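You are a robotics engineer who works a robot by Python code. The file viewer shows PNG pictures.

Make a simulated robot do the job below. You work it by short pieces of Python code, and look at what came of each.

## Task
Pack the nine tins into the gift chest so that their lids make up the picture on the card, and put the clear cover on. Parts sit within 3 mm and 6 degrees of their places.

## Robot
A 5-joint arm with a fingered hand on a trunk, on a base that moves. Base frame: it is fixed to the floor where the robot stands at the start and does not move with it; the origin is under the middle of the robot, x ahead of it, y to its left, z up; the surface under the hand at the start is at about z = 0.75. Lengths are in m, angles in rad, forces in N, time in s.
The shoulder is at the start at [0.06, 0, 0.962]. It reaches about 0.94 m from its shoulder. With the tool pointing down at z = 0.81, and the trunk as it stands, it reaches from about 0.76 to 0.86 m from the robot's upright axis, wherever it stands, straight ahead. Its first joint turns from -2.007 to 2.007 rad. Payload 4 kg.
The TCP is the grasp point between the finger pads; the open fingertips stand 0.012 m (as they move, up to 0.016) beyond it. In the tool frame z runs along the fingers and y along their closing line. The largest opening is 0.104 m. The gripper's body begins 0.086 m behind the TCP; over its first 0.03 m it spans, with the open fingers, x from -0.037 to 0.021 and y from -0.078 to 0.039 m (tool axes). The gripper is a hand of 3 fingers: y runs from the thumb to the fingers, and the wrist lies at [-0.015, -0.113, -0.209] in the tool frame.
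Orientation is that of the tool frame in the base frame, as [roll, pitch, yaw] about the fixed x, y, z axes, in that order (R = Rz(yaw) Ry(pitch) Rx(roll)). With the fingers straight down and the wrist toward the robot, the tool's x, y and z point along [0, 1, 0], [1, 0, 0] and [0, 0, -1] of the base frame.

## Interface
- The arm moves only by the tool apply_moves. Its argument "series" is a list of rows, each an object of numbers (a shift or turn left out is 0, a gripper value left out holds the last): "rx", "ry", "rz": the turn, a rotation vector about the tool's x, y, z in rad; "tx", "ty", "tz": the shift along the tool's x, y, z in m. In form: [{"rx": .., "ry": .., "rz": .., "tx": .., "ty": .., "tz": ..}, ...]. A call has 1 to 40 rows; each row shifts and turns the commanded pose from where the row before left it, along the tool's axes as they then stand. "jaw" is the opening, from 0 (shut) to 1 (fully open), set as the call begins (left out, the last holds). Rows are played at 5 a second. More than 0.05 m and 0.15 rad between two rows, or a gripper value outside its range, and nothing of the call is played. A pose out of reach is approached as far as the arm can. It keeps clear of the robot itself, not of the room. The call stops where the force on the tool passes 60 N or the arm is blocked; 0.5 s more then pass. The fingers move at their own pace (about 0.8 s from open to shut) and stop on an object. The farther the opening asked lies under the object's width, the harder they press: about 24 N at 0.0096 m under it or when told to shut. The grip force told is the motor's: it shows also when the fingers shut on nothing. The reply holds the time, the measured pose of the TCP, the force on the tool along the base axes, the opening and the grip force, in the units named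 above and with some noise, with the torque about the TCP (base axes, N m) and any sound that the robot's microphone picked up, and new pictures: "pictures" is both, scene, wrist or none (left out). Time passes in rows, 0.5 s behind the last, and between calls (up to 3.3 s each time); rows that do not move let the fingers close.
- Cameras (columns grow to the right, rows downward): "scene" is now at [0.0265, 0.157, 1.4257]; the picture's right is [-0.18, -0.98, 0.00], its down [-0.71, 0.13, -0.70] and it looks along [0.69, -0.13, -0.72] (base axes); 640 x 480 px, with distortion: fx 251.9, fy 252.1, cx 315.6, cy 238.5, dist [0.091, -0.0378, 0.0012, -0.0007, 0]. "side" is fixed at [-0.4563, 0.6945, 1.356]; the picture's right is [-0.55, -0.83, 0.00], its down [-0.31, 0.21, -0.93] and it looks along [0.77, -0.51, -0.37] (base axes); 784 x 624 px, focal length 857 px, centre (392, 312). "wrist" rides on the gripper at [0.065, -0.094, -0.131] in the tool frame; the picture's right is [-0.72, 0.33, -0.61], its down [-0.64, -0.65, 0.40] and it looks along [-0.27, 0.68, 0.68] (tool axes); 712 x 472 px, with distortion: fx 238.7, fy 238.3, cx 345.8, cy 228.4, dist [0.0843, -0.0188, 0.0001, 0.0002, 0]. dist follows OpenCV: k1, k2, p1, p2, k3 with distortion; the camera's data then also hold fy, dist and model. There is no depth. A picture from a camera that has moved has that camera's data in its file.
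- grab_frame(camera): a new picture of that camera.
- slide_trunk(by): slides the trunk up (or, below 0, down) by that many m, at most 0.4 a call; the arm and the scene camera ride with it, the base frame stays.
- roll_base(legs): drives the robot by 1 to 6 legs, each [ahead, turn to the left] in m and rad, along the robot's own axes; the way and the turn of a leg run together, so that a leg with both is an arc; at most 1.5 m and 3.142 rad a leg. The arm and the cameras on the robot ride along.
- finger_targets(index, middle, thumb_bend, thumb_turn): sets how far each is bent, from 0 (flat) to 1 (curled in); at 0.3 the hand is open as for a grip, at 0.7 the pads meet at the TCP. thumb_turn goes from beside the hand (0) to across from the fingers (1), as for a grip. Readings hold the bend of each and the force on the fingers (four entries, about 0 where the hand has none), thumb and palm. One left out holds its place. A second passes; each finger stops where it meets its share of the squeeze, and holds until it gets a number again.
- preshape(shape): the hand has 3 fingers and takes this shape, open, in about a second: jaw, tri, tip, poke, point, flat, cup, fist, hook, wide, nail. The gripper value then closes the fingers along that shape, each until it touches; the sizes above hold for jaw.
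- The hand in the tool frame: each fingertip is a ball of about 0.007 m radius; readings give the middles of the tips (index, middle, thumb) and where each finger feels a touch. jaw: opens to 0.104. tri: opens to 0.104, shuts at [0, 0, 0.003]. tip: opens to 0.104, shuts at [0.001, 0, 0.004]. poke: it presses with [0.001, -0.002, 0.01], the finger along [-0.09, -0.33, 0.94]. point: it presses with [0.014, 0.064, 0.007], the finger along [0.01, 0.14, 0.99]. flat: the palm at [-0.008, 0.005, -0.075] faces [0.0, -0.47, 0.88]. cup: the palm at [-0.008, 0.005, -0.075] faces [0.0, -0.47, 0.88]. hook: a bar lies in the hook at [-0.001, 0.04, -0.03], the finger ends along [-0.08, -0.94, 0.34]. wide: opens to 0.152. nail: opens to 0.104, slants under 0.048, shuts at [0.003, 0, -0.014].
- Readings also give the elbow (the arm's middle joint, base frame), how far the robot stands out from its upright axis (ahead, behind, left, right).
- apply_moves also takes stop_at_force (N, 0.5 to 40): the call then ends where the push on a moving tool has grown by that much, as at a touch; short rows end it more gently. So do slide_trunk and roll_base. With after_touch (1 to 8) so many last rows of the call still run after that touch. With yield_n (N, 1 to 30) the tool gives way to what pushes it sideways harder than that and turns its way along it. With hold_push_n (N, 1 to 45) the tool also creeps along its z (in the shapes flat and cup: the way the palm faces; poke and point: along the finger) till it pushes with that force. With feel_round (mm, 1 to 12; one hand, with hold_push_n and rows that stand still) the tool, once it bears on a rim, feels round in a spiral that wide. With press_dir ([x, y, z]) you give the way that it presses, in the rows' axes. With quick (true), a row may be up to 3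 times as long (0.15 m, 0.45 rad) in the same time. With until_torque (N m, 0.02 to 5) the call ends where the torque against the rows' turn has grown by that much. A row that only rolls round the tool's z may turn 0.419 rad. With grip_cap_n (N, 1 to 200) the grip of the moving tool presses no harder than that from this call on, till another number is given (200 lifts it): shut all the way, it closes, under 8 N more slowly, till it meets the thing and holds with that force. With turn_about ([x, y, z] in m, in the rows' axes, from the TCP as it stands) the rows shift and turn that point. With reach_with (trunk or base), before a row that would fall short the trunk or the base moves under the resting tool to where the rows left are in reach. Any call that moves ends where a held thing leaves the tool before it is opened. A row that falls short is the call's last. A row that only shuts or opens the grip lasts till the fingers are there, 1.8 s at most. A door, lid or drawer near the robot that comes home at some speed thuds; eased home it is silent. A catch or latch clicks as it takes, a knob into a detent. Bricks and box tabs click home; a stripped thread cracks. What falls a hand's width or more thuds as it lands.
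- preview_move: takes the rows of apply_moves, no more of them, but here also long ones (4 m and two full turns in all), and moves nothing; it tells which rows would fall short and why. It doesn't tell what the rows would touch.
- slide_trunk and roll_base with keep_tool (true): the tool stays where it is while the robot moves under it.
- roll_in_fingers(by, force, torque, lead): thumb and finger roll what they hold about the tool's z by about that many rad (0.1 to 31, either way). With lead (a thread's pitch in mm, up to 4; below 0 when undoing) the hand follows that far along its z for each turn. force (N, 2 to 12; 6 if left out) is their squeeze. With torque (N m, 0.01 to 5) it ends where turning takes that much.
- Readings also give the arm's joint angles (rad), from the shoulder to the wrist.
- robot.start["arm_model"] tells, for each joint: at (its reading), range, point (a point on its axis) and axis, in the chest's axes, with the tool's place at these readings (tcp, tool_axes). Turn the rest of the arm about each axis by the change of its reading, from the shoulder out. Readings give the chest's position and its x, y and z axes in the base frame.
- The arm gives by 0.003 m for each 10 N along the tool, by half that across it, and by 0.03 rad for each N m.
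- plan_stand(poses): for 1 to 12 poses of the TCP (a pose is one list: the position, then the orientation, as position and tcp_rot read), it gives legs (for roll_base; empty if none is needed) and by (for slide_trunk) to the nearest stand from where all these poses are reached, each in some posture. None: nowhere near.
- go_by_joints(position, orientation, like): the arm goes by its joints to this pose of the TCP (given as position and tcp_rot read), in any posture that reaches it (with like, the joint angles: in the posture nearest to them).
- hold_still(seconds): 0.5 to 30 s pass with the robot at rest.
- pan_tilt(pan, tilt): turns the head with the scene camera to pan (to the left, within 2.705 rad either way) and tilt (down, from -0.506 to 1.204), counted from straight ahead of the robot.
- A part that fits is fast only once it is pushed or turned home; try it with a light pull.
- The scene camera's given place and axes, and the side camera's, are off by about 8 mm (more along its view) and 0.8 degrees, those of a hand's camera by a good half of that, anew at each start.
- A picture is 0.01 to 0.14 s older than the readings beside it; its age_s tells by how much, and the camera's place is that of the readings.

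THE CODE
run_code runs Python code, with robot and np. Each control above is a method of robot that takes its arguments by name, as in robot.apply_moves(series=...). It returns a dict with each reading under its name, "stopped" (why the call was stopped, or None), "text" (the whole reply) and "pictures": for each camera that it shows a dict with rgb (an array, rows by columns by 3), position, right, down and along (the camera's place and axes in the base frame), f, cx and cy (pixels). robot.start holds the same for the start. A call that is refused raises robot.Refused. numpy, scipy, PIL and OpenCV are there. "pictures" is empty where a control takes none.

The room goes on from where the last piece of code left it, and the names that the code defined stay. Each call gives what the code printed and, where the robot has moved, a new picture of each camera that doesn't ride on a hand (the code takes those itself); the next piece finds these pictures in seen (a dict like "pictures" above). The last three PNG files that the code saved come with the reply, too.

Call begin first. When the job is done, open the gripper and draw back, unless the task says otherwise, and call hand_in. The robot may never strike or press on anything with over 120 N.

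Request:
begin()

```text
The code runs in /workdir/runs/start0.
time_s: 0.0
position: [0.5799, -0.3454, 1.0193]
tcp_rot: [-3.14, 0.005, 0.969]
force: [0.5, -0.2, -0.9]
torque: [-0.03, 0.02, -0.02]
grip_width: 0.1038
gripper_force: 0.1
shape: jaw
bend: [0.3, 0.3, 0.3, 0.97]
finger forces: [0.1, 0.0, 0.0, 0.0, 0.0, 0.1]
fingertips: [[0.006, 0.058, 0.0031], [-0.0104, 0.0586, 0.0036], [0.0008, -0.0589, 0.0023]]
joint angles: [0.611, 0.363, 0.0, 1.417, 0.0, 0.716, -0.009]
elbow: [0.1851, -0.0889, 1.2666]
trunk travel left (down, up): [-0.475, 0.515]
robot x, y, heading: [0.0026, -0.0038, -0.0]
stands out: [0.642, 0.286, 0.326, 0.404]
chest position: [-0.0001, -0.0007, 0.9612]
chest axes: [[1.0, 0.0, 0.0], [0.0, 1.0, 0.0], [0.0, 0.0, 1.0]]
head pan, tilt: [-0.182, 0.799]
at 0 s; pictures: scene, side
```

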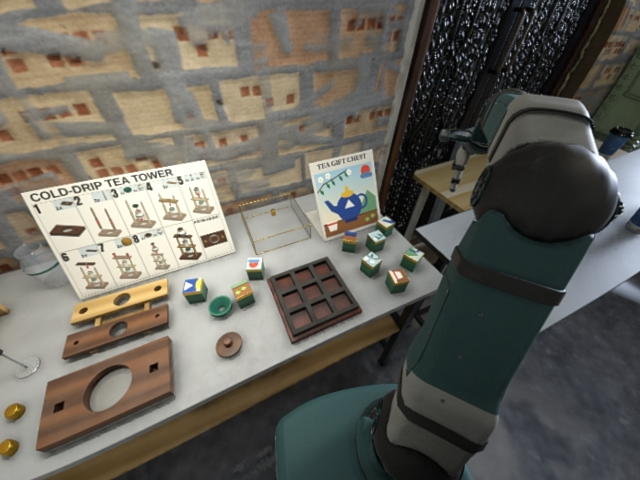

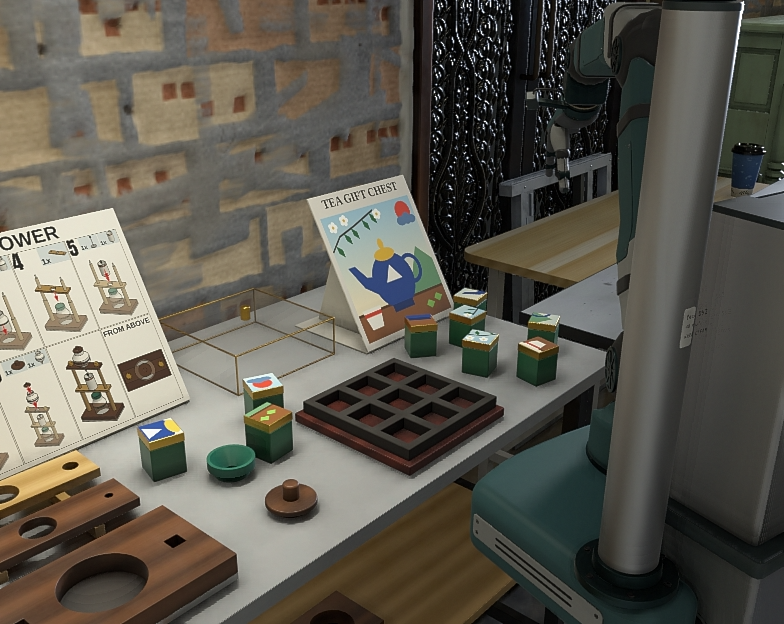

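```python
import cv2, pprint
from PIL import Image
s=robot.start
for k,v in s.items():
    if k=='pictures':
        for c,p in v.items():
            print(c,{a:(b if a!='rgb' else b.shape) for a,b in p.items()})
    else: print(k,v)
def crop(rgb,x0,y0,x1,y1,sc,name):
    im=Image.fromarray(rgb[y0:y1,x0:x1]); im=im.resize((int(im.width*sc),int(im.height*sc)),Image.LANCZOS); im.save(name)
crop(s['pictures']['scene']['rgb'],160,130,440,360,4,'a.png')
crop(s['pictures']['side']['rgb'],120,160,600,520,2.5,'b.png')
w=robot.grab_frame(camera='wrist')
print(w.keys())
print({a:(b if a!='rgb' else b.shape) for a,b in w['pictures']['wrist'].items()})
Image.fromarray(w['pictures']['wrist']['rgb']).save('c.png')
```

```text
stopped None
text time_s: 0.0
position: [0.5799, -0.3454, 1.0193]
tcp_rot: [-3.14, 0.005, 0.969]
force: [0.5, -0.2, -0.9]
torque: [-0.03, 0.02, -0.02]
grip_width: 0.1038
gripper_force: 0.1
shape: jaw
bend: [0.3, 0.3, 0.3, 0.97]
finger forces: [0.1, 0.0, 0.0, 0.0, 0.0, 0.1]
fingertips: [[0.006, 0.058, 0.0031], [-0.0104, 0.0586, 0.0036], [0.0008, -0.0589, 0.0023]]
joint angles: [0.611, 0.363, 0.0, 1.417, 0.0, 0.716, -0.009]
elbow: [0.1851, -0.0889, 1.2666]
trunk travel left (down, up): [-0.475, 0.515]
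robot x, y, heading: [0.0026, -0.0038, -0.0]
stands out: [0.642, 0.286, 0.326, 0.404]
chest position: [-0.0001, -0.0007, 0.9612]
chest axes: [[1.0, 0.0, 0.0], [0.0, 1.0, 0.0], [0.0, 0.0, 1.0]]
head pan, tilt: [-0.182, 0.799]
time_s 0.0
position [0.5799, -0.3454, 1.0193]
tcp_rot [-3.14, 0.005, 0.969]
force [0.5, -0.2, -0.9]
torque [-0.03, 0.02, -0.02]
grip_width 0.1038
gripper_force 0.1
shape jaw
bend [0.3, 0.3, 0.3, 0.97]
finger forces [0.1, 0.0, 0.0, 0.0, 0.0, 0.1]
fingertips [[0.006, 0.058, 0.0031], [-0.0104, 0.0586, 0.0036], [0.0008, -0.0589, 0.0023]]
joint angles [0.611, 0.363, 0.0, 1.417, 0.0, 0.716, -0.009]
elbow [0.1851, -0.0889, 1.2666]
trunk travel left (down, up) [-0.475, 0.515]
robot x, y, heading [0.0026, -0.0038, -0.0]
stands out [0.642, 0.286, 0.326, 0.404]
chest position [-0.0001, -0.0007, 0.9612]
chest axes [[1.0, 0.0, 0.0], [0.0, 1.0, 0.0], [0.0, 0.0, 1.0]]
head pan, tilt [-0.182, 0.799]
scene {'position': array([0.0265, 0.157 , 1.4257]), 'right': array([-0.1809, -0.9835,  0.    ]), 'down': array([-0.7057,  0.1298, -0.6965]), 'along': array([ 0.685 , -0.126 , -0.7175]), 'f': 251.9, 'cx': 315.6, 'cy': 238.5, 'fy': 252.1, 'dist': array([ 0.091 , -0.0378,  0.0012, -0.0007,  0.    ]), 'model': 'radial', 'age_s': 0.024, 'rgb': (480, 640, 3)}
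wrist {'position': array([ 0.5396, -0.2373,  1.151 ]), 'right': array([-0.1378, -0.7741,  0.6179]), 'down': array([-0.9025, -0.1589, -0.4003]), 'along': array([ 0.4081, -0.6129, -0.6767]), 'f': 238.7, 'cx': 345.8, 'cy': 228.4, 'fy': 238.3, 'dist': array([ 0.0843, -0.0188,  0.0001,  0.0002,  0.    ]), 'model': 'radial', 'age_s': 0.028, 'rgb': (472, 712, 3)}
side {'position': array([-0.4563,  0.6945,  1.356 ]), 'right': array([-0.554 , -0.8325,  0.    ]), 'down': array([-0.3116,  0.2074, -0.9273]), 'along': array([ 0.772 , -0.5138, -0.3743]), 'f': 857.2, 'cx': 392.0, 'cy': 312.0, 'age_s': 0.119, 'rgb': (624, 784, 3)}
arm_model {'at': [0.60999, 0.36285, 0.0, 1.41773, 0.0, 0.71524, -0.0082], 'range': [[-1.95477, 1.95477], [-0.31416, 2.70526], [0.0, 0.0], [0.03491, 2.56563], [0.0, 0.0], [-2.00713, 2.00713], [-3.00197, 3.00197]], 'point': [[0.06, 0.0, -0.0999], [0.06, 0.0, 0.0001], [0.0896, -0.0207, 0.0953], [0.1873, -0.089, 0.3041], [0.2847, -0.1571, 0.317], [0.478, -0.2922, 0.2668], [0.5125, -0.3163, 0.2109]], 'axis': [[0.0, 0.0, -1.0], [0.5729, 0.8196, 0.0], [0.0, 0.0, 0.0], [0.5729, 0.8196, 0.0], [0.0, 0.0, 0.0], [0.5729, 0.8196, 0.0], [0.4934, -0.3448, -0.7986]], 'slides': [False, False, False, False, False, False, False], 'tcp': [0.5794, -0.345, 0.0576], 'tool_axes': [[0.5675, 0.8234, -0.0049], [0.8234, -0.5675, 0.0001], [-0.0027, -0.0041, -1.0]]}
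dict_keys(['stopped', 'text', 'taken', 'pictures'])
{'position': array([ 0.5396, -0.2373,  1.151 ]), 'right': array([-0.1378, -0.7741,  0.6179]), 'down': array([-0.9025, -0.1589, -0.4003]), 'along': array([ 0.4081, -0.6129, -0.6767]), 'f': 238.7, 'cx': 345.8, 'cy': 228.4, 'fy': 238.3, 'dist': array([ 0.0843, -0.0188,  0.0001,  0.0002,  0.    ]), 'model': 'radial', 'age_s': 0.028, 'rgb': (472, 712, 3)}
at 0 s; pictures: a.png, b.png, c.png
```

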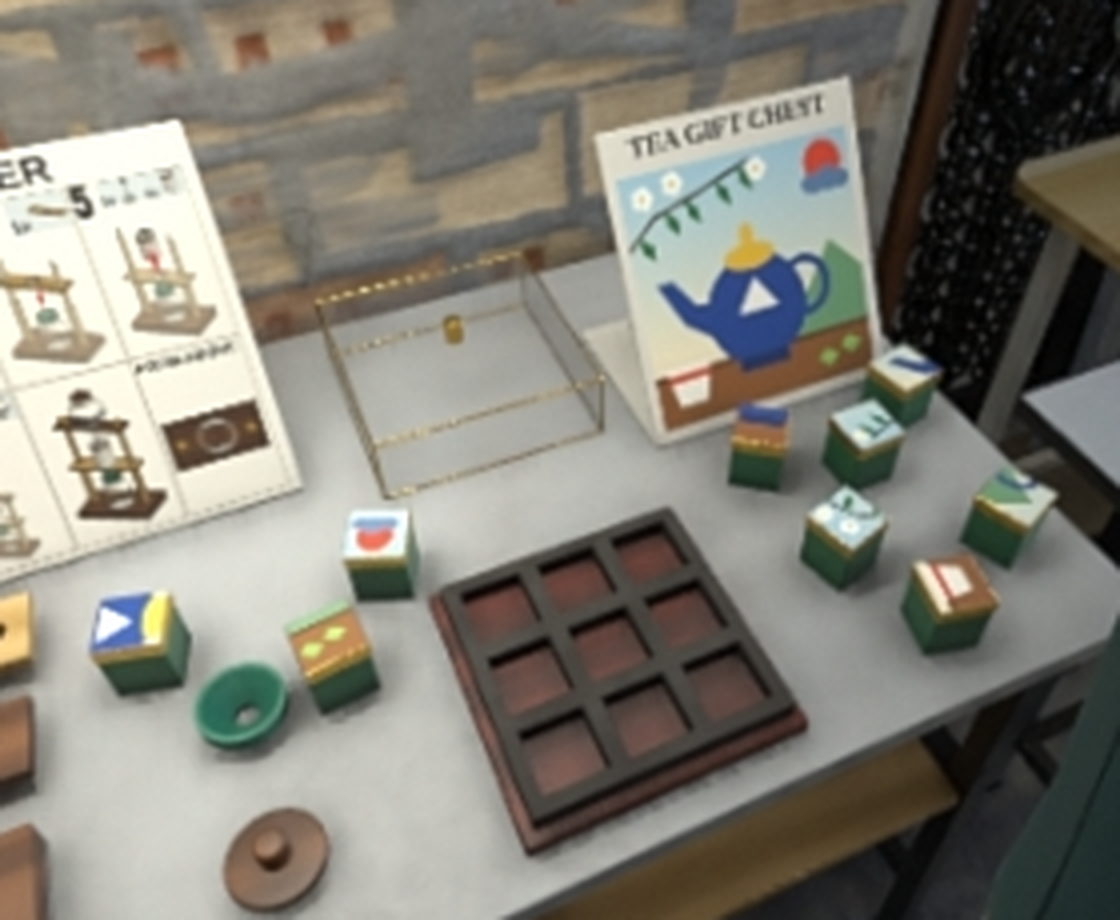

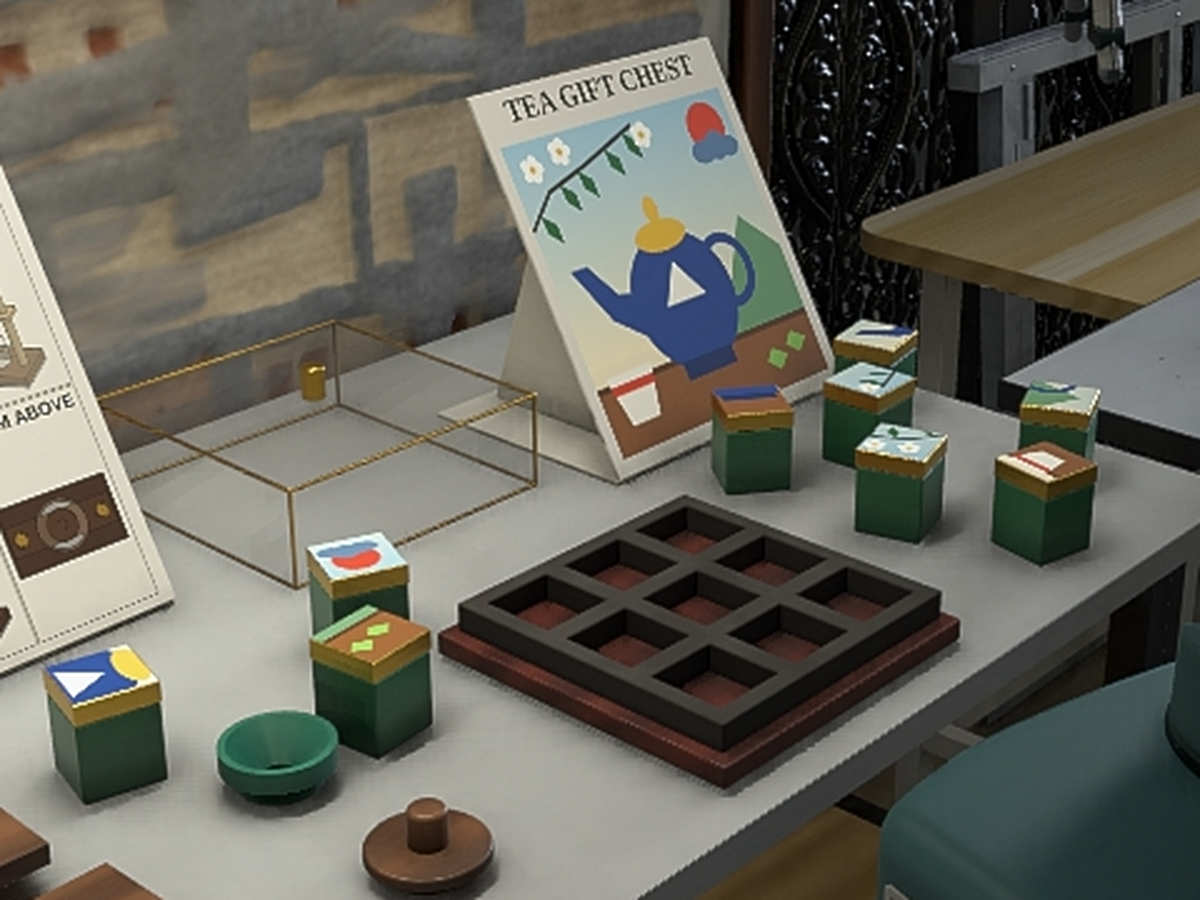

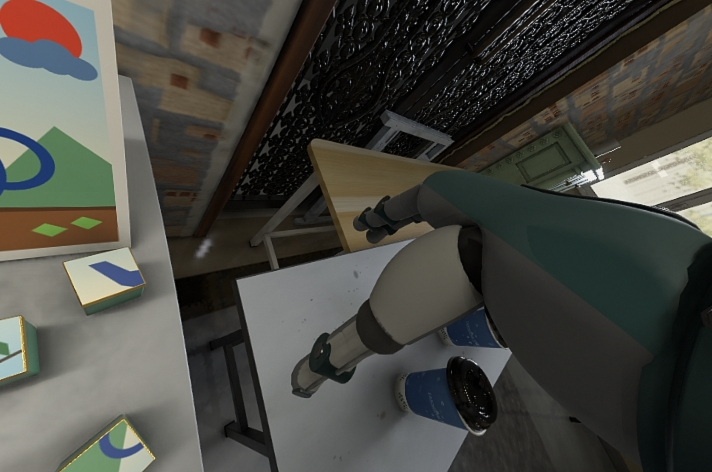

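```python
from scipy.spatial.transform import Rotation as Rot
from scipy.optimize import least_squares
np.set_printoptions(precision=4,suppress=True,linewidth=160)
def Kd(p):
    K=np.array([[p['f'],0,p['cx']],[0,p.get('fy',p['f']),p['cy']],[0,0,1.]]); d=np.array(p.get('dist',np.zeros(5)),float); return K,d
def Rc(p): return np.array([p['right'],p['down'],p['along']]).T
def rays(p,uv):
    K,d=Kd(p); uv=np.array(uv,float).reshape(-1,1,2)
    n=cv2.undistortPointsIter(uv,K,d,None,None,(3,100,1e-9)).reshape(-1,2)
    return np.c_[n,np.ones(len(n))]@Rc(p).T
def onz(p,uv,z):
    r=rays(p,uv); o=np.array(p['position']); return o+r*((z-o[2])/r[:,2:3])
def proj(p,X):
    K,d=Kd(p); X=np.array(X,float).reshape(-1,3); c=(X-p['position'])@Rc(p)
    x=c[:,0]/c[:,2]; y=c[:,1]/c[:,2]; r2=x*x+y*y; k=1+d[0]*r2+d[1]*r2**2+d[4]*r2**3
    xd=x*k+2*d[2]*x*y+d[3]*(r2+2*x*x); yd=y*k+d[2]*(r2+2*y*y)+2*d[3]*x*y
    return np.c_[K[0,0]*xd+K[0,2],K[1,1]*yd+K[1,2]]
def tri(obs):
    A=np.zeros((3,3));b=np.zeros(3)
    for p,uv in obs:
        r=rays(p,uv)[0]; r/=np.linalg.norm(r); M=np.eye(3)-np.outer(r,r); A+=M; b+=M@p['position']
    return np.linalg.solve(A,b)
sc=s['pictures']['scene']; sd=s['pictures']['side']
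A=lambda u,v:(160+(u+.5)/4-.5,130+(v+.5)/4-.5); B=lambda u,v:(120+(u+.5)/2.5-.5,160+(v+.5)/2.5-.5)
pts={'ch_nl':(A(535,822),B(723,722)),'ch_nr':(A(785,695),B(940,592)),'ch_fr':(A(668,508),B(683,495)),'ch_fl':(A(445,590),B(459,603)),
'cov_nl_t':(A(375,447),B(290,490)),'cov_nr_t':(A(603,378),B(535,394)),'cov_fr_t':(A(522,254),B(333,321)),'cov_nl_b':(A(388,496),B(298,587)),'cov_nr_b':(A(603,430),B(536,484)),
'knob':(A(453,322),B(313,368)),'card_tl':(A(596,133),B(468,98)),'card_tr':(A(848,77),B(708,38)),'card_bl':(A(660,443),B(620,482)),
'pot':(A(133,620),B(103,672)),'sun':(A(379,532),B(357,554)),'leaf':(A(328,638),B(370,632)),'foot':(A(760,425),B(752,400)),'spout':(A(900,367),B(876,336)),'branch':(A(866,424),B(868,380)),'flow':(A(847,515),B(901,440)),'cup':(A(950,583),B(1046,461)),'handle':(A(1018,495),B(1060,395))}
for k,(a,b) in pts.items(): print(k,tri([(sc,a),(sd,b)]))
print('edge',onz(sc,[(100,455),(285,360),(438,290),(393,226),(220,217)],0.75))
```

```text
ch_nl [0.3046 0.1626 0.7976]
ch_nr [ 0.3597 -0.0204  0.7946]
ch_fr [0.5433 0.0262 0.7939]
ch_fl [0.4947 0.2092 0.794 ]
cov_nl_t [0.6216 0.2531 0.8265]
cov_nr_t [0.6733 0.0568 0.8244]
cov_fr_t [0.8725 0.1066 0.823 ]
cov_nl_b [0.6235 0.2526 0.7623]
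cov_nr_b [0.6727 0.0581 0.7603]
knob [0.7462 0.1799 0.8462]
card_tl [0.7817 0.0411 0.9972]
card_tr [ 0.8431 -0.1961  0.9945]
card_bl [0.6469 0.0091 0.7595]
pot [0.4857 0.4167 0.8226]
sun [0.5364 0.2518 0.8201]
leaf [0.4471 0.287  0.822 ]
foot [ 0.5995 -0.0653  0.8173]
spout [ 0.6484 -0.2082  0.8167]
branch [ 0.5874 -0.154   0.8154]
flow [ 0.4916 -0.1038  0.8185]
cup [ 0.4159 -0.1552  0.8198]
handle [ 0.4898 -0.2401  0.8182]
edge [[ 0.1631  0.5651  0.75  ]
 [ 0.2677  0.1907  0.75  ]
 [ 0.3878 -0.2912  0.75  ]
 [ 0.6839 -0.2706  0.75  ]
 [ 0.8597  0.3944  0.75  ]]
at 0 s; pictures: none, as the robot has not moved
```

```python
am=s['arm_model']
def show(r,keys=('time_s','position','tcp_rot','force','grip_width','gripper_force','joint angles','robot x, y, heading','chest position','stopped')):
    print('; '.join(f"{k}={r.get(k)}" for k in keys))
r=robot.slide_trunk(by=0.12); show(r)
r=robot.pan_tilt(pan=0.2,tilt=1.0); show(r)
P1=r['pictures']['scene']; print({k:v for k,v in P1.items() if k!='rgb'})
crop(P1['rgb'],140,100,520,385,3,'a.png')
r=robot.pan_tilt(pan=1.5,tilt=1.0); P2=r['pictures']['scene']; Image.fromarray(P2['rgb']).save('b.png')
r=robot.pan_tilt(pan=2.7,tilt=1.0); P3=r['pictures']['scene']; Image.fromarray(P3['rgb']).save('c.png')
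r=robot.pan_tilt(pan=-1.5,tilt=1.0); P4=r['pictures']['scene']
```

```text
time_s=2.0; position=[0.5792, -0.3447, 1.1397]; tcp_rot=[-3.14, 0.005, 0.969]; force=[0.0, -0.4, 0.8]; grip_width=0.1038; gripper_force=0.0; joint angles=[0.609, 0.363, 0.0, 1.419, 0.0, 0.714, -0.009]; robot x, y, heading=[0.0026, -0.0038, -0.0]; chest position=[-0.0004, -0.0, 1.083]; stopped=None
time_s=3.3; position=[0.5791, -0.3447, 1.1402]; tcp_rot=[-3.14, 0.005, 0.969]; force=[0.4, -0.8, 0.6]; grip_width=0.1038; gripper_force=0.0; joint angles=[0.609, 0.363, 0.0, 1.419, 0.0, 0.716, -0.009]; robot x, y, heading=[0.0026, -0.0038, -0.0]; chest position=[-0.0005, -0.0, 1.083]; stopped=None
{'position': array([0.0138, 0.188 , 1.5296]), 'right': array([ 0.2006, -0.9797,  0.    ]), 'down': array([-0.8245, -0.1688, -0.5401]), 'along': array([ 0.5291,  0.1083, -0.8416]), 'f': 251.9, 'cx': 315.6, 'cy': 238.5, 'fy': 252.1, 'dist': array([ 0.091 , -0.0378,  0.0012, -0.0007,  0.    ]), 'model': 'radial', 'age_s': 0.031}
at 11 s; pictures: scene, side, a.png, b.png, c.png
```

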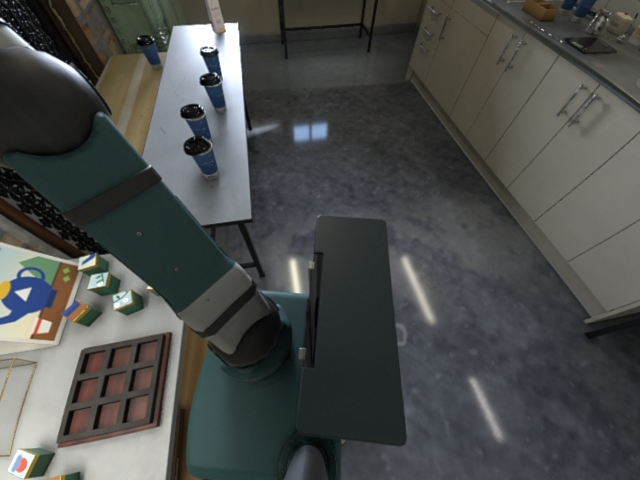

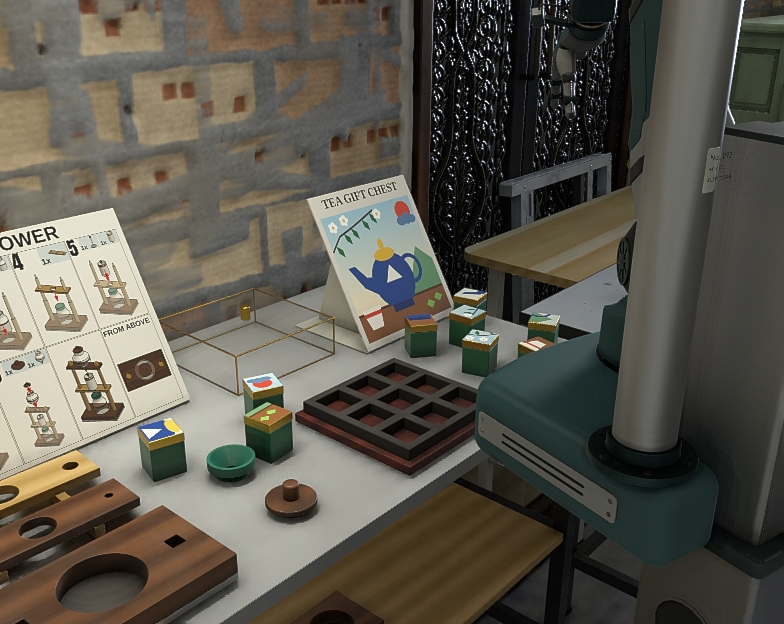

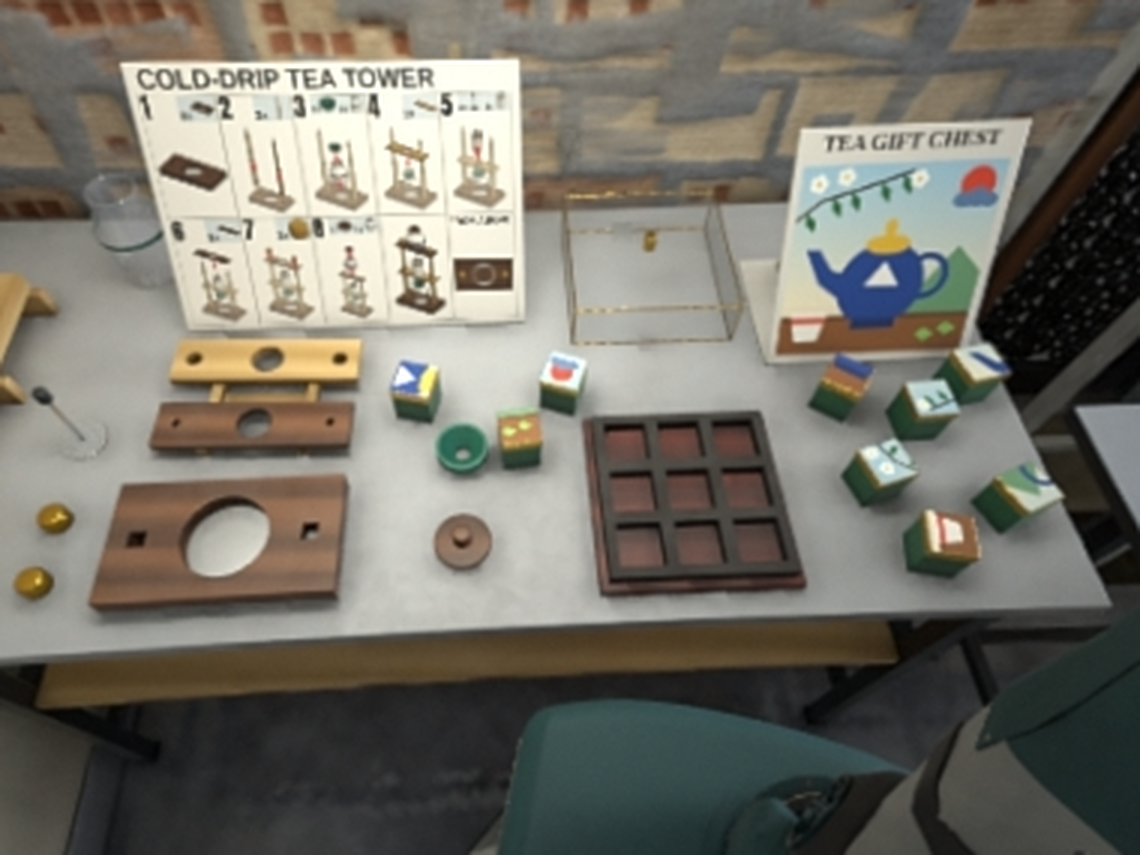

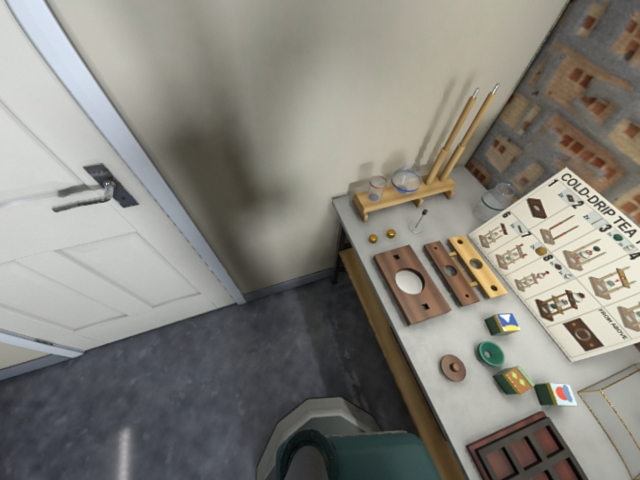

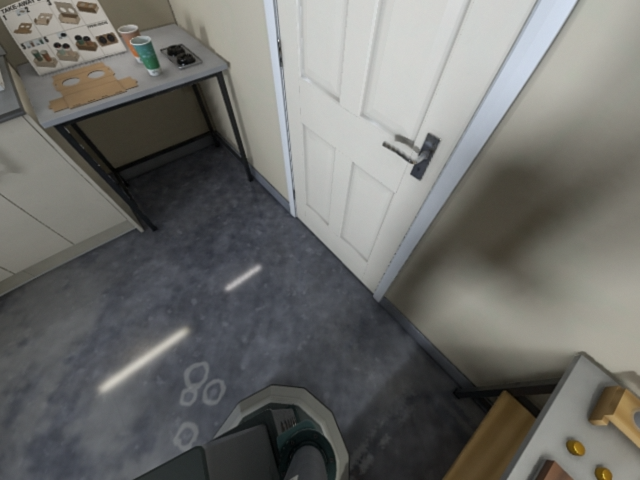

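```python
J=[0,1,3,5,6]
q0=np.array(am['at'])[J]; PT=np.array(am['point'])[J]; AX=np.array(am['axis'])[J]; AX/=np.linalg.norm(AX,axis=1)[:,None]
RNG=np.array(am['range'])[J]
T0=np.eye(4); T0[:3,:3]=Rot.from_matrix(np.array(am['tool_axes']).T).as_matrix(); T0[:3,3]=am['tcp']
def fk_all(q):
    T=np.eye(4); out=[]
    for i in range(5):
        out.append(T[:3,:3]@PT[i]+T[:3,3])
        R=Rot.from_rotvec(AX[i]*(q[i]-q0[i])).as_matrix(); M=np.eye(4); M[:3,:3]=R; M[:3,3]=PT[i]-R@PT[i]; T=T@M
    return T@T0,np.array(out)
def fk(q): return fk_all(q)[0]
aT=T0[:3,:3].T@AX[4]; wT=T0[:3,:3].T@(PT[3]-T0[:3,3]); print('roll axis in tool',aT,'wrist in tool',wT, 'roll pt',T0[:3,:3].T@(PT[4]-T0[:3,3]))
print('TCP off the roll axis',-wT-aT*(-wT@aT), -wT@aT)
print(fk_all([0,0,0,0,0]))
def Tof(r):
    T=np.eye(4); T[:3,:3]=Rot.from_euler('xyz',r['tcp_rot']).as_matrix(); T[:3,3]=r['position']; return T
def Tchest(r):
    T=np.eye(4); T[:3,:3]=np.array(r['chest axes']).T; T[:3,3]=r['chest position']; return T
def qof(r): return np.array(r['joint angles'])[J]
print(Tchest(r)@fk(qof(r))); print(Tof(r))
print('left wall/floor',onz(P2,[(245,300),(335,277),(90,350)],0)); print(onz(P4,[(251,219),(195,224),(238,25)],0.75), onz(P4,[(262,276),(590,335),(410,80)],0))
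print([m for m in dir(robot) if not m.startswith('_')])
```

```text
roll axis in tool [0.     0.6018 0.7986] wrist in tool [-0.0151 -0.1134 -0.2091] roll pt [-0.0151 -0.0714 -0.1532]
TCP off the roll axis [ 0.0151 -0.0282  0.0212] 0.23529243091826466
(array([[ 0.0001, -0.7987,  0.6017,  0.0952],
       [ 1.    ,  0.0001, -0.    ,  0.0151],
       [-0.0001,  0.6017,  0.7987,  0.9294],
       [ 0.    ,  0.    ,  0.    ,  1.    ]]), array([[ 0.06  ,  0.    , -0.0999],
       [ 0.06  ,  0.    ,  0.0001],
       [ 0.0973, -0.    ,  0.3394],
       [ 0.0599, -0.    ,  0.6941],
       [ 0.06  , -0.    ,  0.7641]]))
[[ 0.5661  0.8243 -0.0031  0.5792]
 [ 0.8243 -0.5661 -0.0044 -0.3445]
 [-0.0054 -0.0001 -1.      1.1408]
 [ 0.      0.      0.      1.    ]]
[[ 0.5661  0.8243 -0.0041  0.5793]
 [ 0.8243 -0.5661 -0.0032 -0.3443]
 [-0.005  -0.0016 -1.      1.1396]
 [ 0.      0.      0.      1.    ]]
left wall/floor [[-0.452   0.8086  0.    ]
 [ 0.12    0.9196  0.    ]
 [-1.2499  0.6016  0.    ]]
[[ 0.2344 -0.4736  0.75  ]
 [ 0.4356 -0.4351  0.75  ]
 [ 0.6793 -2.2236  0.75  ]] [[ 0.3439 -0.5674  0.    ]
 [-1.5521 -0.357   0.    ]
 [-0.9146 -3.1132  0.    ]]
['Refused', 'start']
at 11 s; pictures: none, as the robot has not moved
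```

```python
lib=r'''
import json,pickle
deg=np.pi/180
last={'r':None,'cmd':None}
def rd(r):
    last['r']=r; return r
def Rz(a): return Rot.from_rotvec([0,0,a]).as_matrix()
def Ry(a): return Rot.from_rotvec([0,a,0]).as_matrix()
def Rx(a): return Rot.from_rotvec([a,0,0]).as_matrix()
def mkT(R,p):
    T=np.eye(4); T[:3,:3]=R; T[:3,3]=p; return T
def wrap(a): return (a+np.pi)%(2*np.pi)-np.pi
L1=np.hypot(0.0373,0.3393); L2=np.hypot(0.0374,0.3547); O1=np.arctan2(0.0373,0.3393); O2=np.arctan2(-0.0374,0.3547)
RT0=fk(np.zeros(5))[:3,:3]
def shoulder(C=None):
    C=Tchest(last['r']) if C is None else C
    return (C@np.array([0.06,0,0,1]))[:3]
def Rarm(az,phi,roll): return Rz(az)@Ry(phi)@Rz(roll)@RT0
def ik_from(p,phi,roll,C=None,off=np.zeros(3)):
    "point off (tool frame) at p, roll axis phi from up, wrist roll; gives q, T"
    C=Tchest(last['r']) if C is None else C
    S=shoulder(C); h=np.arctan2(C[1,0],C[0,0]); d=np.array(p)-S
    v=Rarm(0,phi,roll)@(off-wT); rho=np.hypot(d[0],d[1])
    az=np.arctan2(d[1],d[0])-np.arcsin(v[1]/rho); wr=np.sqrt(rho**2-v[1]**2)-v[0]; wz=d[2]-v[2]
    c=(wr*wr+wz*wz-L1**2-L2**2)/(2*L1*L2); e=np.arccos(np.clip(c,-1,1))
    a1=np.arctan2(wr,wz)-np.arctan2(L2*np.sin(e),L1+L2*np.cos(e))
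    q2=a1-O1; q4=e+O1-O2
    q=np.array([-wrap(az-h),q2,q4,phi-q2-q4,roll]); R=Rarm(az,phi,roll)
    if abs(c)>1: q[2]=np.nan
    return q,mkT(R,np.array(p)-R@off)
def okq(q,m=0.01): return bool(np.all(q>=RNG[:,0]+m) and np.all(q<=RNG[:,1]-m))
def rows_for(Ts,Tc):
    rows=[]
    for T in Ts:
        D=np.linalg.inv(Tc)@T; rv=Rot.from_matrix(D[:3,:3]).as_rotvec(); t=D[:3,3]
        rows.append(dict(rx=float(rv[0]),ry=float(rv[1]),rz=float(rv[2]),tx=float(t[0]),ty=float(t[1]),tz=float(t[2]))); Tc=T
    return rows
def state(T=None):
    "phi, roll of a pose (or of the joint readings)"
    q=qof(last['r']); return q[1]+q[2]+q[3],q[4]
'''
exec(lib); open('lib1.py','w').write(lib)
r=rd(robot.hold_still(seconds=0.5))
phi,roll=state(); print(phi,roll, ik_from(r['position'],phi,roll), qof(r))
tab=[]
for b in [0.0,0.1,0.2,0.3,0.4,0.5,0.6,0.7,0.8,0.9,1.0]:
    r=rd(robot.finger_targets(index=b,middle=b,thumb_bend=0.1)); tab.append(r['fingertips'][:2]); print(b,r['bend'],r['fingertips'],r['finger forces'])
r=rd(robot.finger_targets(index=0.1,middle=0.1))
for b in [0.0,0.1,0.2,0.3,0.4,0.5,0.6,0.7,0.8,0.9,1.0]:
    r=rd(robot.finger_targets(thumb_bend=b)); print('thumb',b,r['bend'],r['fingertips'][2])
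for b in [0.3,0.5]:
  for t in [1,0.9,0.8,0.6,0.4,0.2,0]:
    r=rd(robot.finger_targets(thumb_bend=b,thumb_turn=t)); print('turn',b,t,r['bend'],r['fingertips'][2])
r=rd(robot.preshape(shape='jaw')); print(r['text'])
```

```text
2.496 -0.009 (array([ 0.6087,  0.3631,  1.4198,  0.7131, -0.009 ]), array([[ 0.5658,  0.8245, -0.0031,  0.5793],
       [ 0.8245, -0.5658, -0.0044, -0.3443],
       [-0.0054, -0.0001, -1.    ,  1.1396],
       [ 0.    ,  0.    ,  0.    ,  1.    ]])) [ 0.609  0.363  1.417  0.716 -0.009]
0.0 [0.2, 0.06, 0.15, 0.97] [[0.0087, 0.0717, -0.0023], [-0.0108, 0.0988, -0.0129], [-0.001, -0.0727, -0.0043]] [0.1, 0.0, 0.0, 0.1, 0.0, 0.1]
0.1 [0.11, 0.1, 0.14, 0.97] [[0.0089, 0.0831, -0.0107], [-0.0118, 0.0915, -0.0081], [-0.001, -0.0727, -0.0043]] [0.0, 0.0, 0.1, 0.0, 0.1, 0.0]
0.2 [0.22, 0.2, 0.13, 0.97] [[0.0072, 0.0687, -0.0023], [-0.011, 0.0776, 0.0], [-0.0012, -0.0739, -0.0055]] [0.0, 0.1, 0.0, 0.1, 0.0, 0.1]
0.3 [0.31, 0.3, 0.12, 0.97] [[0.0056, 0.0563, 0.0025], [-0.0112, 0.0603, 0.0045], [-0.0012, -0.0739, -0.0055]] [0.1, 0.1, 0.1, 0.0, 0.0, 0.0]
0.4 [0.33, 0.4, 0.12, 0.97] [[0.0058, 0.0561, 0.0029], [-0.0114, 0.0462, 0.0041], [-0.0012, -0.0739, -0.0055]] [0.1, 0.0, 0.0, 0.0, 0.1, 0.1]
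0.5 [0.49, 0.5, 0.11, 0.97] [[0.0054, 0.0335, 0.0041], [-0.0105, 0.0323, 0.004], [-0.0012, -0.0739, -0.0055]] [0.1, 0.0, 0.1, 0.0, 0.0, 0.1]
0.6 [0.6, 0.6, 0.1, 0.97] [[0.0064, 0.0205, 0.0038], [-0.0112, 0.0203, 0.0041], [-0.0012, -0.0739, -0.0055]] [0.0, 0.0, 0.1, 0.0, 0.0, 0.0]
0.7 [0.69, 0.7, 0.1, 0.97] [[0.0058, 0.0074, 0.0033], [-0.0103, 0.0069, 0.0041], [-0.0012, -0.0739, -0.0055]] [0.0, 0.0, 0.1, 0.0, 0.0, 0.1]
0.8 [0.77, 0.79, 0.1, 0.97] [[0.0049, -0.0083, -0.0079], [-0.0104, -0.0087, -0.0134], [-0.0012, -0.0739, -0.0055]] [0.0, 0.0, 0.0, 0.0, 0.0, 0.0]
0.9 [0.85, 0.9, 0.1, 0.97] [[0.0042, -0.0169, -0.0275], [-0.0098, -0.0134, -0.0385], [0.0, -0.0759, -0.0046]] [0.0, 0.1, 0.1, 0.1, 0.0, 0.0]
1.0 [0.93, 0.99, 0.1, 0.97] [[0.0043, -0.0144, -0.0466], [-0.0103, -0.0072, -0.0567], [0.0, -0.0759, -0.0046]] [0.1, 0.0, 0.1, 0.1, 0.0, 0.0]
thumb 0.0 [0.34, 0.37, 0.0, 0.97] [-0.0019, -0.0782, -0.0072]
thumb 0.1 [0.16, 0.18, 0.15, 0.97] [-0.0006, -0.0733, -0.0048]
thumb 0.2 [0.1, 0.1, 0.24, 0.99] [0.0002, -0.068, -0.0016]
thumb 0.3 [0.1, 0.1, 0.33, 1.0] [0.0002, -0.0587, 0.0007]
thumb 0.4 [0.1, 0.1, 0.33, 1.0] [0.0027, -0.0552, 0.0017]
thumb 0.5 [0.1, 0.1, 0.33, 1.0] [0.0071, -0.0511, 0.0029]
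thumb 0.6 [0.1, 0.1, 0.33, 1.0] [0.0038, -0.0411, 0.0049]
thumb 0.7 [0.1, 0.1, 0.33, 0.98] [0.0045, -0.0219, 0.0074]
thumb 0.8 [0.1, 0.1, 0.84, 0.98] [0.0064, -0.0107, 0.005]
thumb 0.9 [0.1, 0.1, 0.88, 0.85] [0.0032, 0.0158, -0.0069]
thumb 1.0 [0.1, 0.1, 1.0, 0.84] [0.0033, 0.0252, -0.0156]
turn 0.3 1 [0.1, 0.1, 0.32, 0.95] [0.0073, -0.0302, 0.0071]
turn 0.3 0.9 [0.1, 0.1, 0.33, 0.92] [0.0159, -0.0605, 0.0007]
turn 0.3 0.8 [0.1, 0.1, 0.32, 0.81] [0.0301, -0.0605, -0.002]
turn 0.3 0.6 [0.1, 0.1, 0.28, 0.61] [0.0565, -0.0587, -0.0113]
turn 0.3 0.4 [0.1, 0.1, 0.32, 0.44] [0.0783, -0.0529, -0.0265]
turn 0.3 0.2 [0.1, 0.1, 0.32, 0.21] [0.099, -0.0419, -0.0526]
turn 0.3 0 [0.1, 0.1, 0.33, 0.02] [0.1077, -0.0289, -0.079]
turn 0.5 1 [0.1, 0.1, 0.45, 0.31] [0.0813, -0.0249, -0.0301]
turn 0.5 0.9 [0.1, 0.1, 0.4, 0.32] [0.0712, -0.0299, -0.0201]
turn 0.5 0.8 [0.1, 0.1, 0.39, 0.38] [0.0652, -0.0322, -0.0165]
turn 0.5 0.6 [0.1, 0.1, 0.33, 0.55] [0.0593, -0.0331, -0.0111]
turn 0.5 0.4 [0.1, 0.1, 0.2, 0.59] [0.0697, -0.0476, -0.0181]
turn 0.5 0.2 [0.1, 0.1, 0.22, 0.5] [0.0792, -0.0451, -0.0258]
turn 0.5 0 [0.1, 0.1, 0.34, 0.29] [0.0899, -0.0405, -0.0378]
time_s: 55.5
position: [0.5793, -0.3443, 1.1396]
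tcp_rot: [-3.14, 0.005, 0.969]
force: [-0.7, -0.3, 0.2]
torque: [0.03, 0.02, 0.01]
grip_width: 0.1017
gripper_force: 0.1
shape: jaw
bend: [0.31, 0.3, 0.3, 0.94]
finger forces: [0.1, 0.0, 0.0, 0.0, 0.1, 0.0]
fingertips: [[0.0065, 0.0576, 0.0034], [-0.0111, 0.0586, 0.004], [0.0047, -0.0598, 0.0015]]
joint angles: [0.609, 0.363, 0.0, 1.417, 0.0, 0.716, -0.009]
elbow: [0.1855, -0.0891, 1.3867]
trunk travel left (down, up): [-0.595, 0.395]
robot x, y, heading: [0.0026, -0.0038, -0.0]
stands out: [0.642, 0.286, 0.326, 0.404]
chest position: [-0.0005, -0.0, 1.083]
chest axes: [[1.0, 0.0, 0.0], [0.0, 1.0, 0.0], [0.0, 0.0, 1.0]]
head pan, tilt: [-1.501, 1.0]
at 55 s; pictures: scene, side
```

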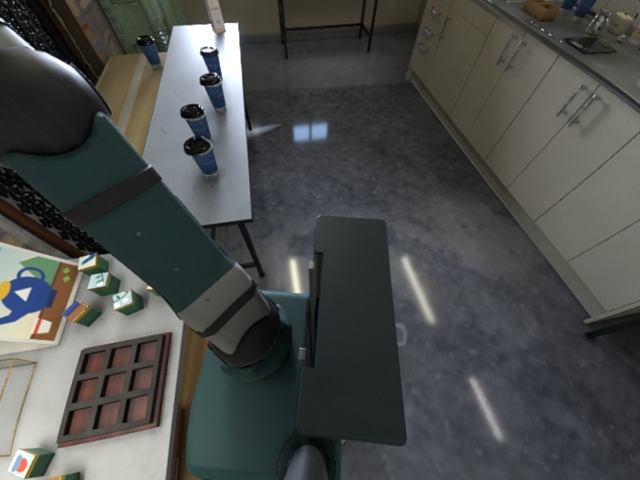

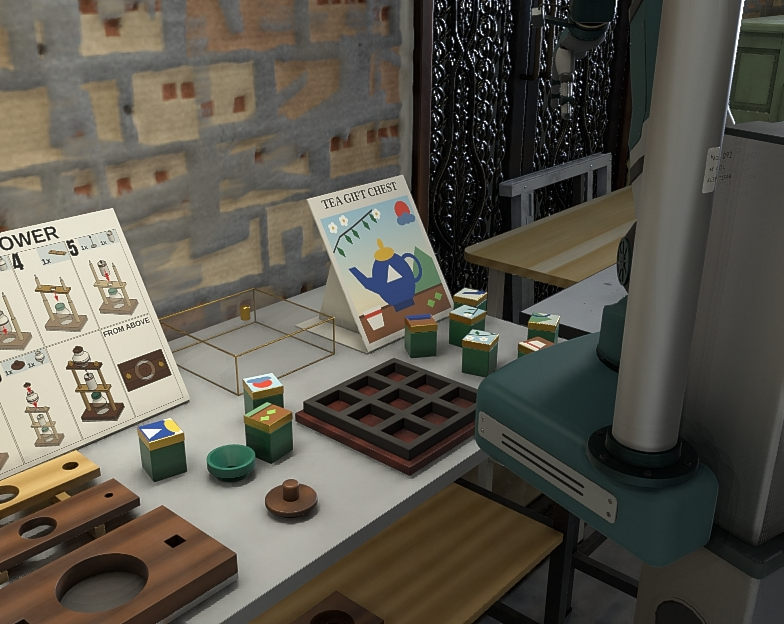

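```python
lib=r'''
def cur():
    "current pose as (p,phi,roll), from last command if there is one"
    if last['cmd'] is not None: return last['cmd']
    r=last['r']; ph,ro=state(); return (np.array(r['position']),ph,ro)
def plan(p,phi,roll,step=0.02,astep=0.09,off=np.zeros(3),start=None):
    p0,ph0,ro0=cur() if start is None else start
    Tc=ik_from(p0,ph0,ro0)[1]; a=Tc[:3,3]+Tc[:3,:3]@off
    phi=ph0 if phi is None else phi; roll=ro0 if roll is None else roll; p=np.array(p,float)
    Te=ik_from(p,phi,roll,off=off)[1]
    n=max(1,int(np.ceil(max(np.linalg.norm(p-a)/step,np.linalg.norm(Te[:3,3]-Tc[:3,3])/step,(abs(phi-ph0)+abs(roll-ro0))/astep-1e-6))))
    Ts=[]
    for i in range(1,n+1):
        t=i/n; q,T=ik_from(a+(p-a)*t,ph0+(phi-ph0)*t,ro0+(roll-ro0)*t,off=off)
        if not okq(q,0.002): raise RuntimeError(f'out of range at {t}: {q}')
        Ts.append(T)
    return Tc,Ts,(Ts[-1][:3,3].copy(),phi,roll)
def mv(p,phi=None,roll=None,step=0.02,astep=0.09,off=np.zeros(3),settle=1,**kw):
    Tc,Ts,end=plan(p,phi,roll,step,astep,off)
    rows=rows_for(Ts,Tc)+[dict(tx=0.0)]*settle
    for i in range(0,len(rows),40):
        r=rd(robot.apply_moves(series=rows[i:i+40],**kw))
        if r['stopped']:
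            last['cmd']=None; print('STOPPED',r['stopped']); return r
    last['cmd']=end
    return r
def perr():
    p,ph,ro=last['cmd']; T=ik_from(p,ph,ro)[1]; M=Tof(last['r'])
    return (M[:3,3]-T[:3,3])*1000, Rot.from_matrix(M[:3,:3]@T[:3,:3].T).as_rotvec()/deg
shots=[]
def snap(name=None,cam='wrist'):
    r=rd(robot.hold_still(seconds=0.5)); p=robot.grab_frame(camera=cam)['pictures'][cam]
    p=dict(p); p['r']={k:v for k,v in r.items() if k not in('pictures',)}; shots.append(p)
    if name: Image.fromarray(p['rgb']).save(name)
    return p
PHI0=np.pi-np.arctan2(0.6018,0.7986)
'''
exec(lib); open('lib2.py','w').write(lib)
r=rd(robot.pan_tilt(pan=-0.1,tilt=1.0))
r=mv([0.52,-0.15,1.06]); show(r); print(perr())
r=rd(robot.slide_trunk(by=0.16)); last['cmd']=None; show(r)
r=mv([0.50,-0.13,0.95],phi=np.pi-0.2); show(r); print(perr())
p=snap('a.png'); print(p['position'],p['along'])
```

```text
time_s=60.1; position=[0.519, -0.1515, 1.0605]; tcp_rot=[3.135, 0.006, 1.229]; force=[0.5, -0.3, -0.3]; grip_width=0.1017; gripper_force=0.1; joint angles=[0.349, 0.03, 0.0, 2.086, 0.0, 0.375, -0.009]; robot x, y, heading=[0.0026, -0.0038, -0.0]; chest position=[-0.0004, -0.0, 1.083]; stopped=None
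(array([-1. , -1.5,  0.5]), array([-0.1588, -0.3495, -0.2035]))
time_s=62.5; position=[0.5196, -0.1517, 1.2196]; tcp_rot=[3.137, 0.006, 1.229]; force=[-0.2, -0.4, -0.3]; grip_width=0.1017; gripper_force=0.1; joint angles=[0.349, 0.031, 0.0, 2.084, 0.0, 0.379, -0.009]; robot x, y, heading=[0.0026, -0.0038, -0.0]; chest position=[0.0011, -0.0012, 1.2411]; stopped=None
time_s=65.9; position=[0.5024, -0.1291, 0.9491]; tcp_rot=[-2.694, 0.001, 1.26]; force=[0.3, 0.4, 0.4]; grip_width=0.1017; gripper_force=0.0; joint angles=[0.318, 0.688, 0.0, 1.951, 0.0, 0.305, -0.007]; robot x, y, heading=[0.0026, -0.0038, -0.0]; chest position=[0.0008, -0.0012, 1.2409]; stopped=None
(array([ 2.4,  0.9, -0.9]), array([ 0.0746,  0.0922, -0.1227]))
[ 0.4945 -0.0583  1.1096] [ 0.2269 -0.3555 -0.9067]
at 66 s; pictures: scene, side, a.png
```

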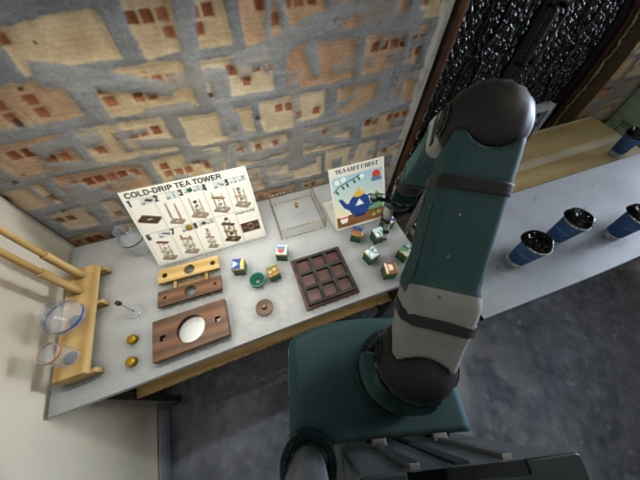

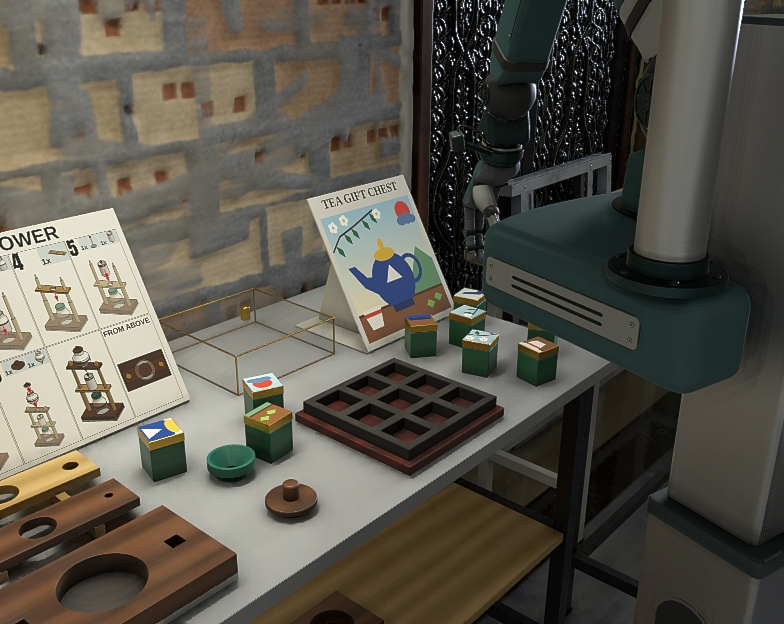

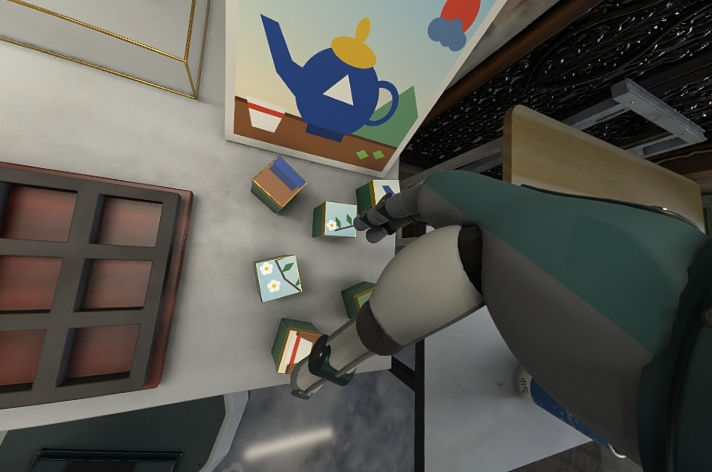

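```python
def ortho(p,c,half,z,res=0.0005,yaw=0.0):
    "top view: up = direction yaw, left = yaw+90"
    hx,hy=(half,half) if np.isscalar(half) else half
    nr,nc=int(2*hx/res),int(2*hy/res)
    a=hx-(np.arange(nr)+.5)*res; b=hy-(np.arange(nc)+.5)*res
    A_,B_=np.meshgrid(a,b,indexing='ij'); X=np.stack([c[0]+A_*np.cos(yaw)-B_*np.sin(yaw),c[1]+A_*np.sin(yaw)+B_*np.cos(yaw),np.full_like(A_,z)],-1).reshape(-1,3)
    uv=proj(p,X); cc=(X-p['position'])@Rc(p); bad=(cc[:,2]<0.01)|(np.hypot(cc[:,0],cc[:,1])>2.0*cc[:,2]); uv[bad]=-10
    uv=uv.reshape(nr,nc,2).astype(np.float32)
    return cv2.remap(p['rgb'],uv[...,0],uv[...,1],cv2.INTER_CUBIC)
r=mv([0.53,-0.27,0.92],phi=np.pi-0.2); p1=snap()
r=mv([0.47,-0.22,0.90],phi=np.pi-0.2); p2=snap()
r=mv([0.43,0.0,0.90],phi=np.pi-0.1); p3=snap('b.png'); show(r); print(perr())
Image.fromarray(np.hstack([ortho(p1,(0.54,-0.15),(0.17,0.15),0.815,yaw=14.7*deg),ortho(p2,(0.54,-0.15),(0.17,0.15),0.815,yaw=14.7*deg)])).save('a.png')
Image.fromarray(ortho(p3,(0.425,0.095),0.13,0.79,res=0.0003,yaw=14.7*deg)).save('c.png')
```

```text
time_s=73.5; position=[0.4296, 0.0018, 0.9004]; tcp_rot=[-2.599, 0.002, 1.543]; force=[-0.8, 0.9, -0.7]; grip_width=0.1017; gripper_force=0.0; joint angles=[0.037, 0.726, 0.0, 2.154, 0.0, 0.159, -0.009]; robot x, y, heading=[0.0026, -0.0038, -0.0]; chest position=[0.0011, -0.0009, 1.2409]; stopped=None
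(array([-0.1,  1.8,  0.4]), array([ 0.0436, -0.177 , -0.1302]))
at 74 s; pictures: scene, side, b.png, a.png, c.png
```

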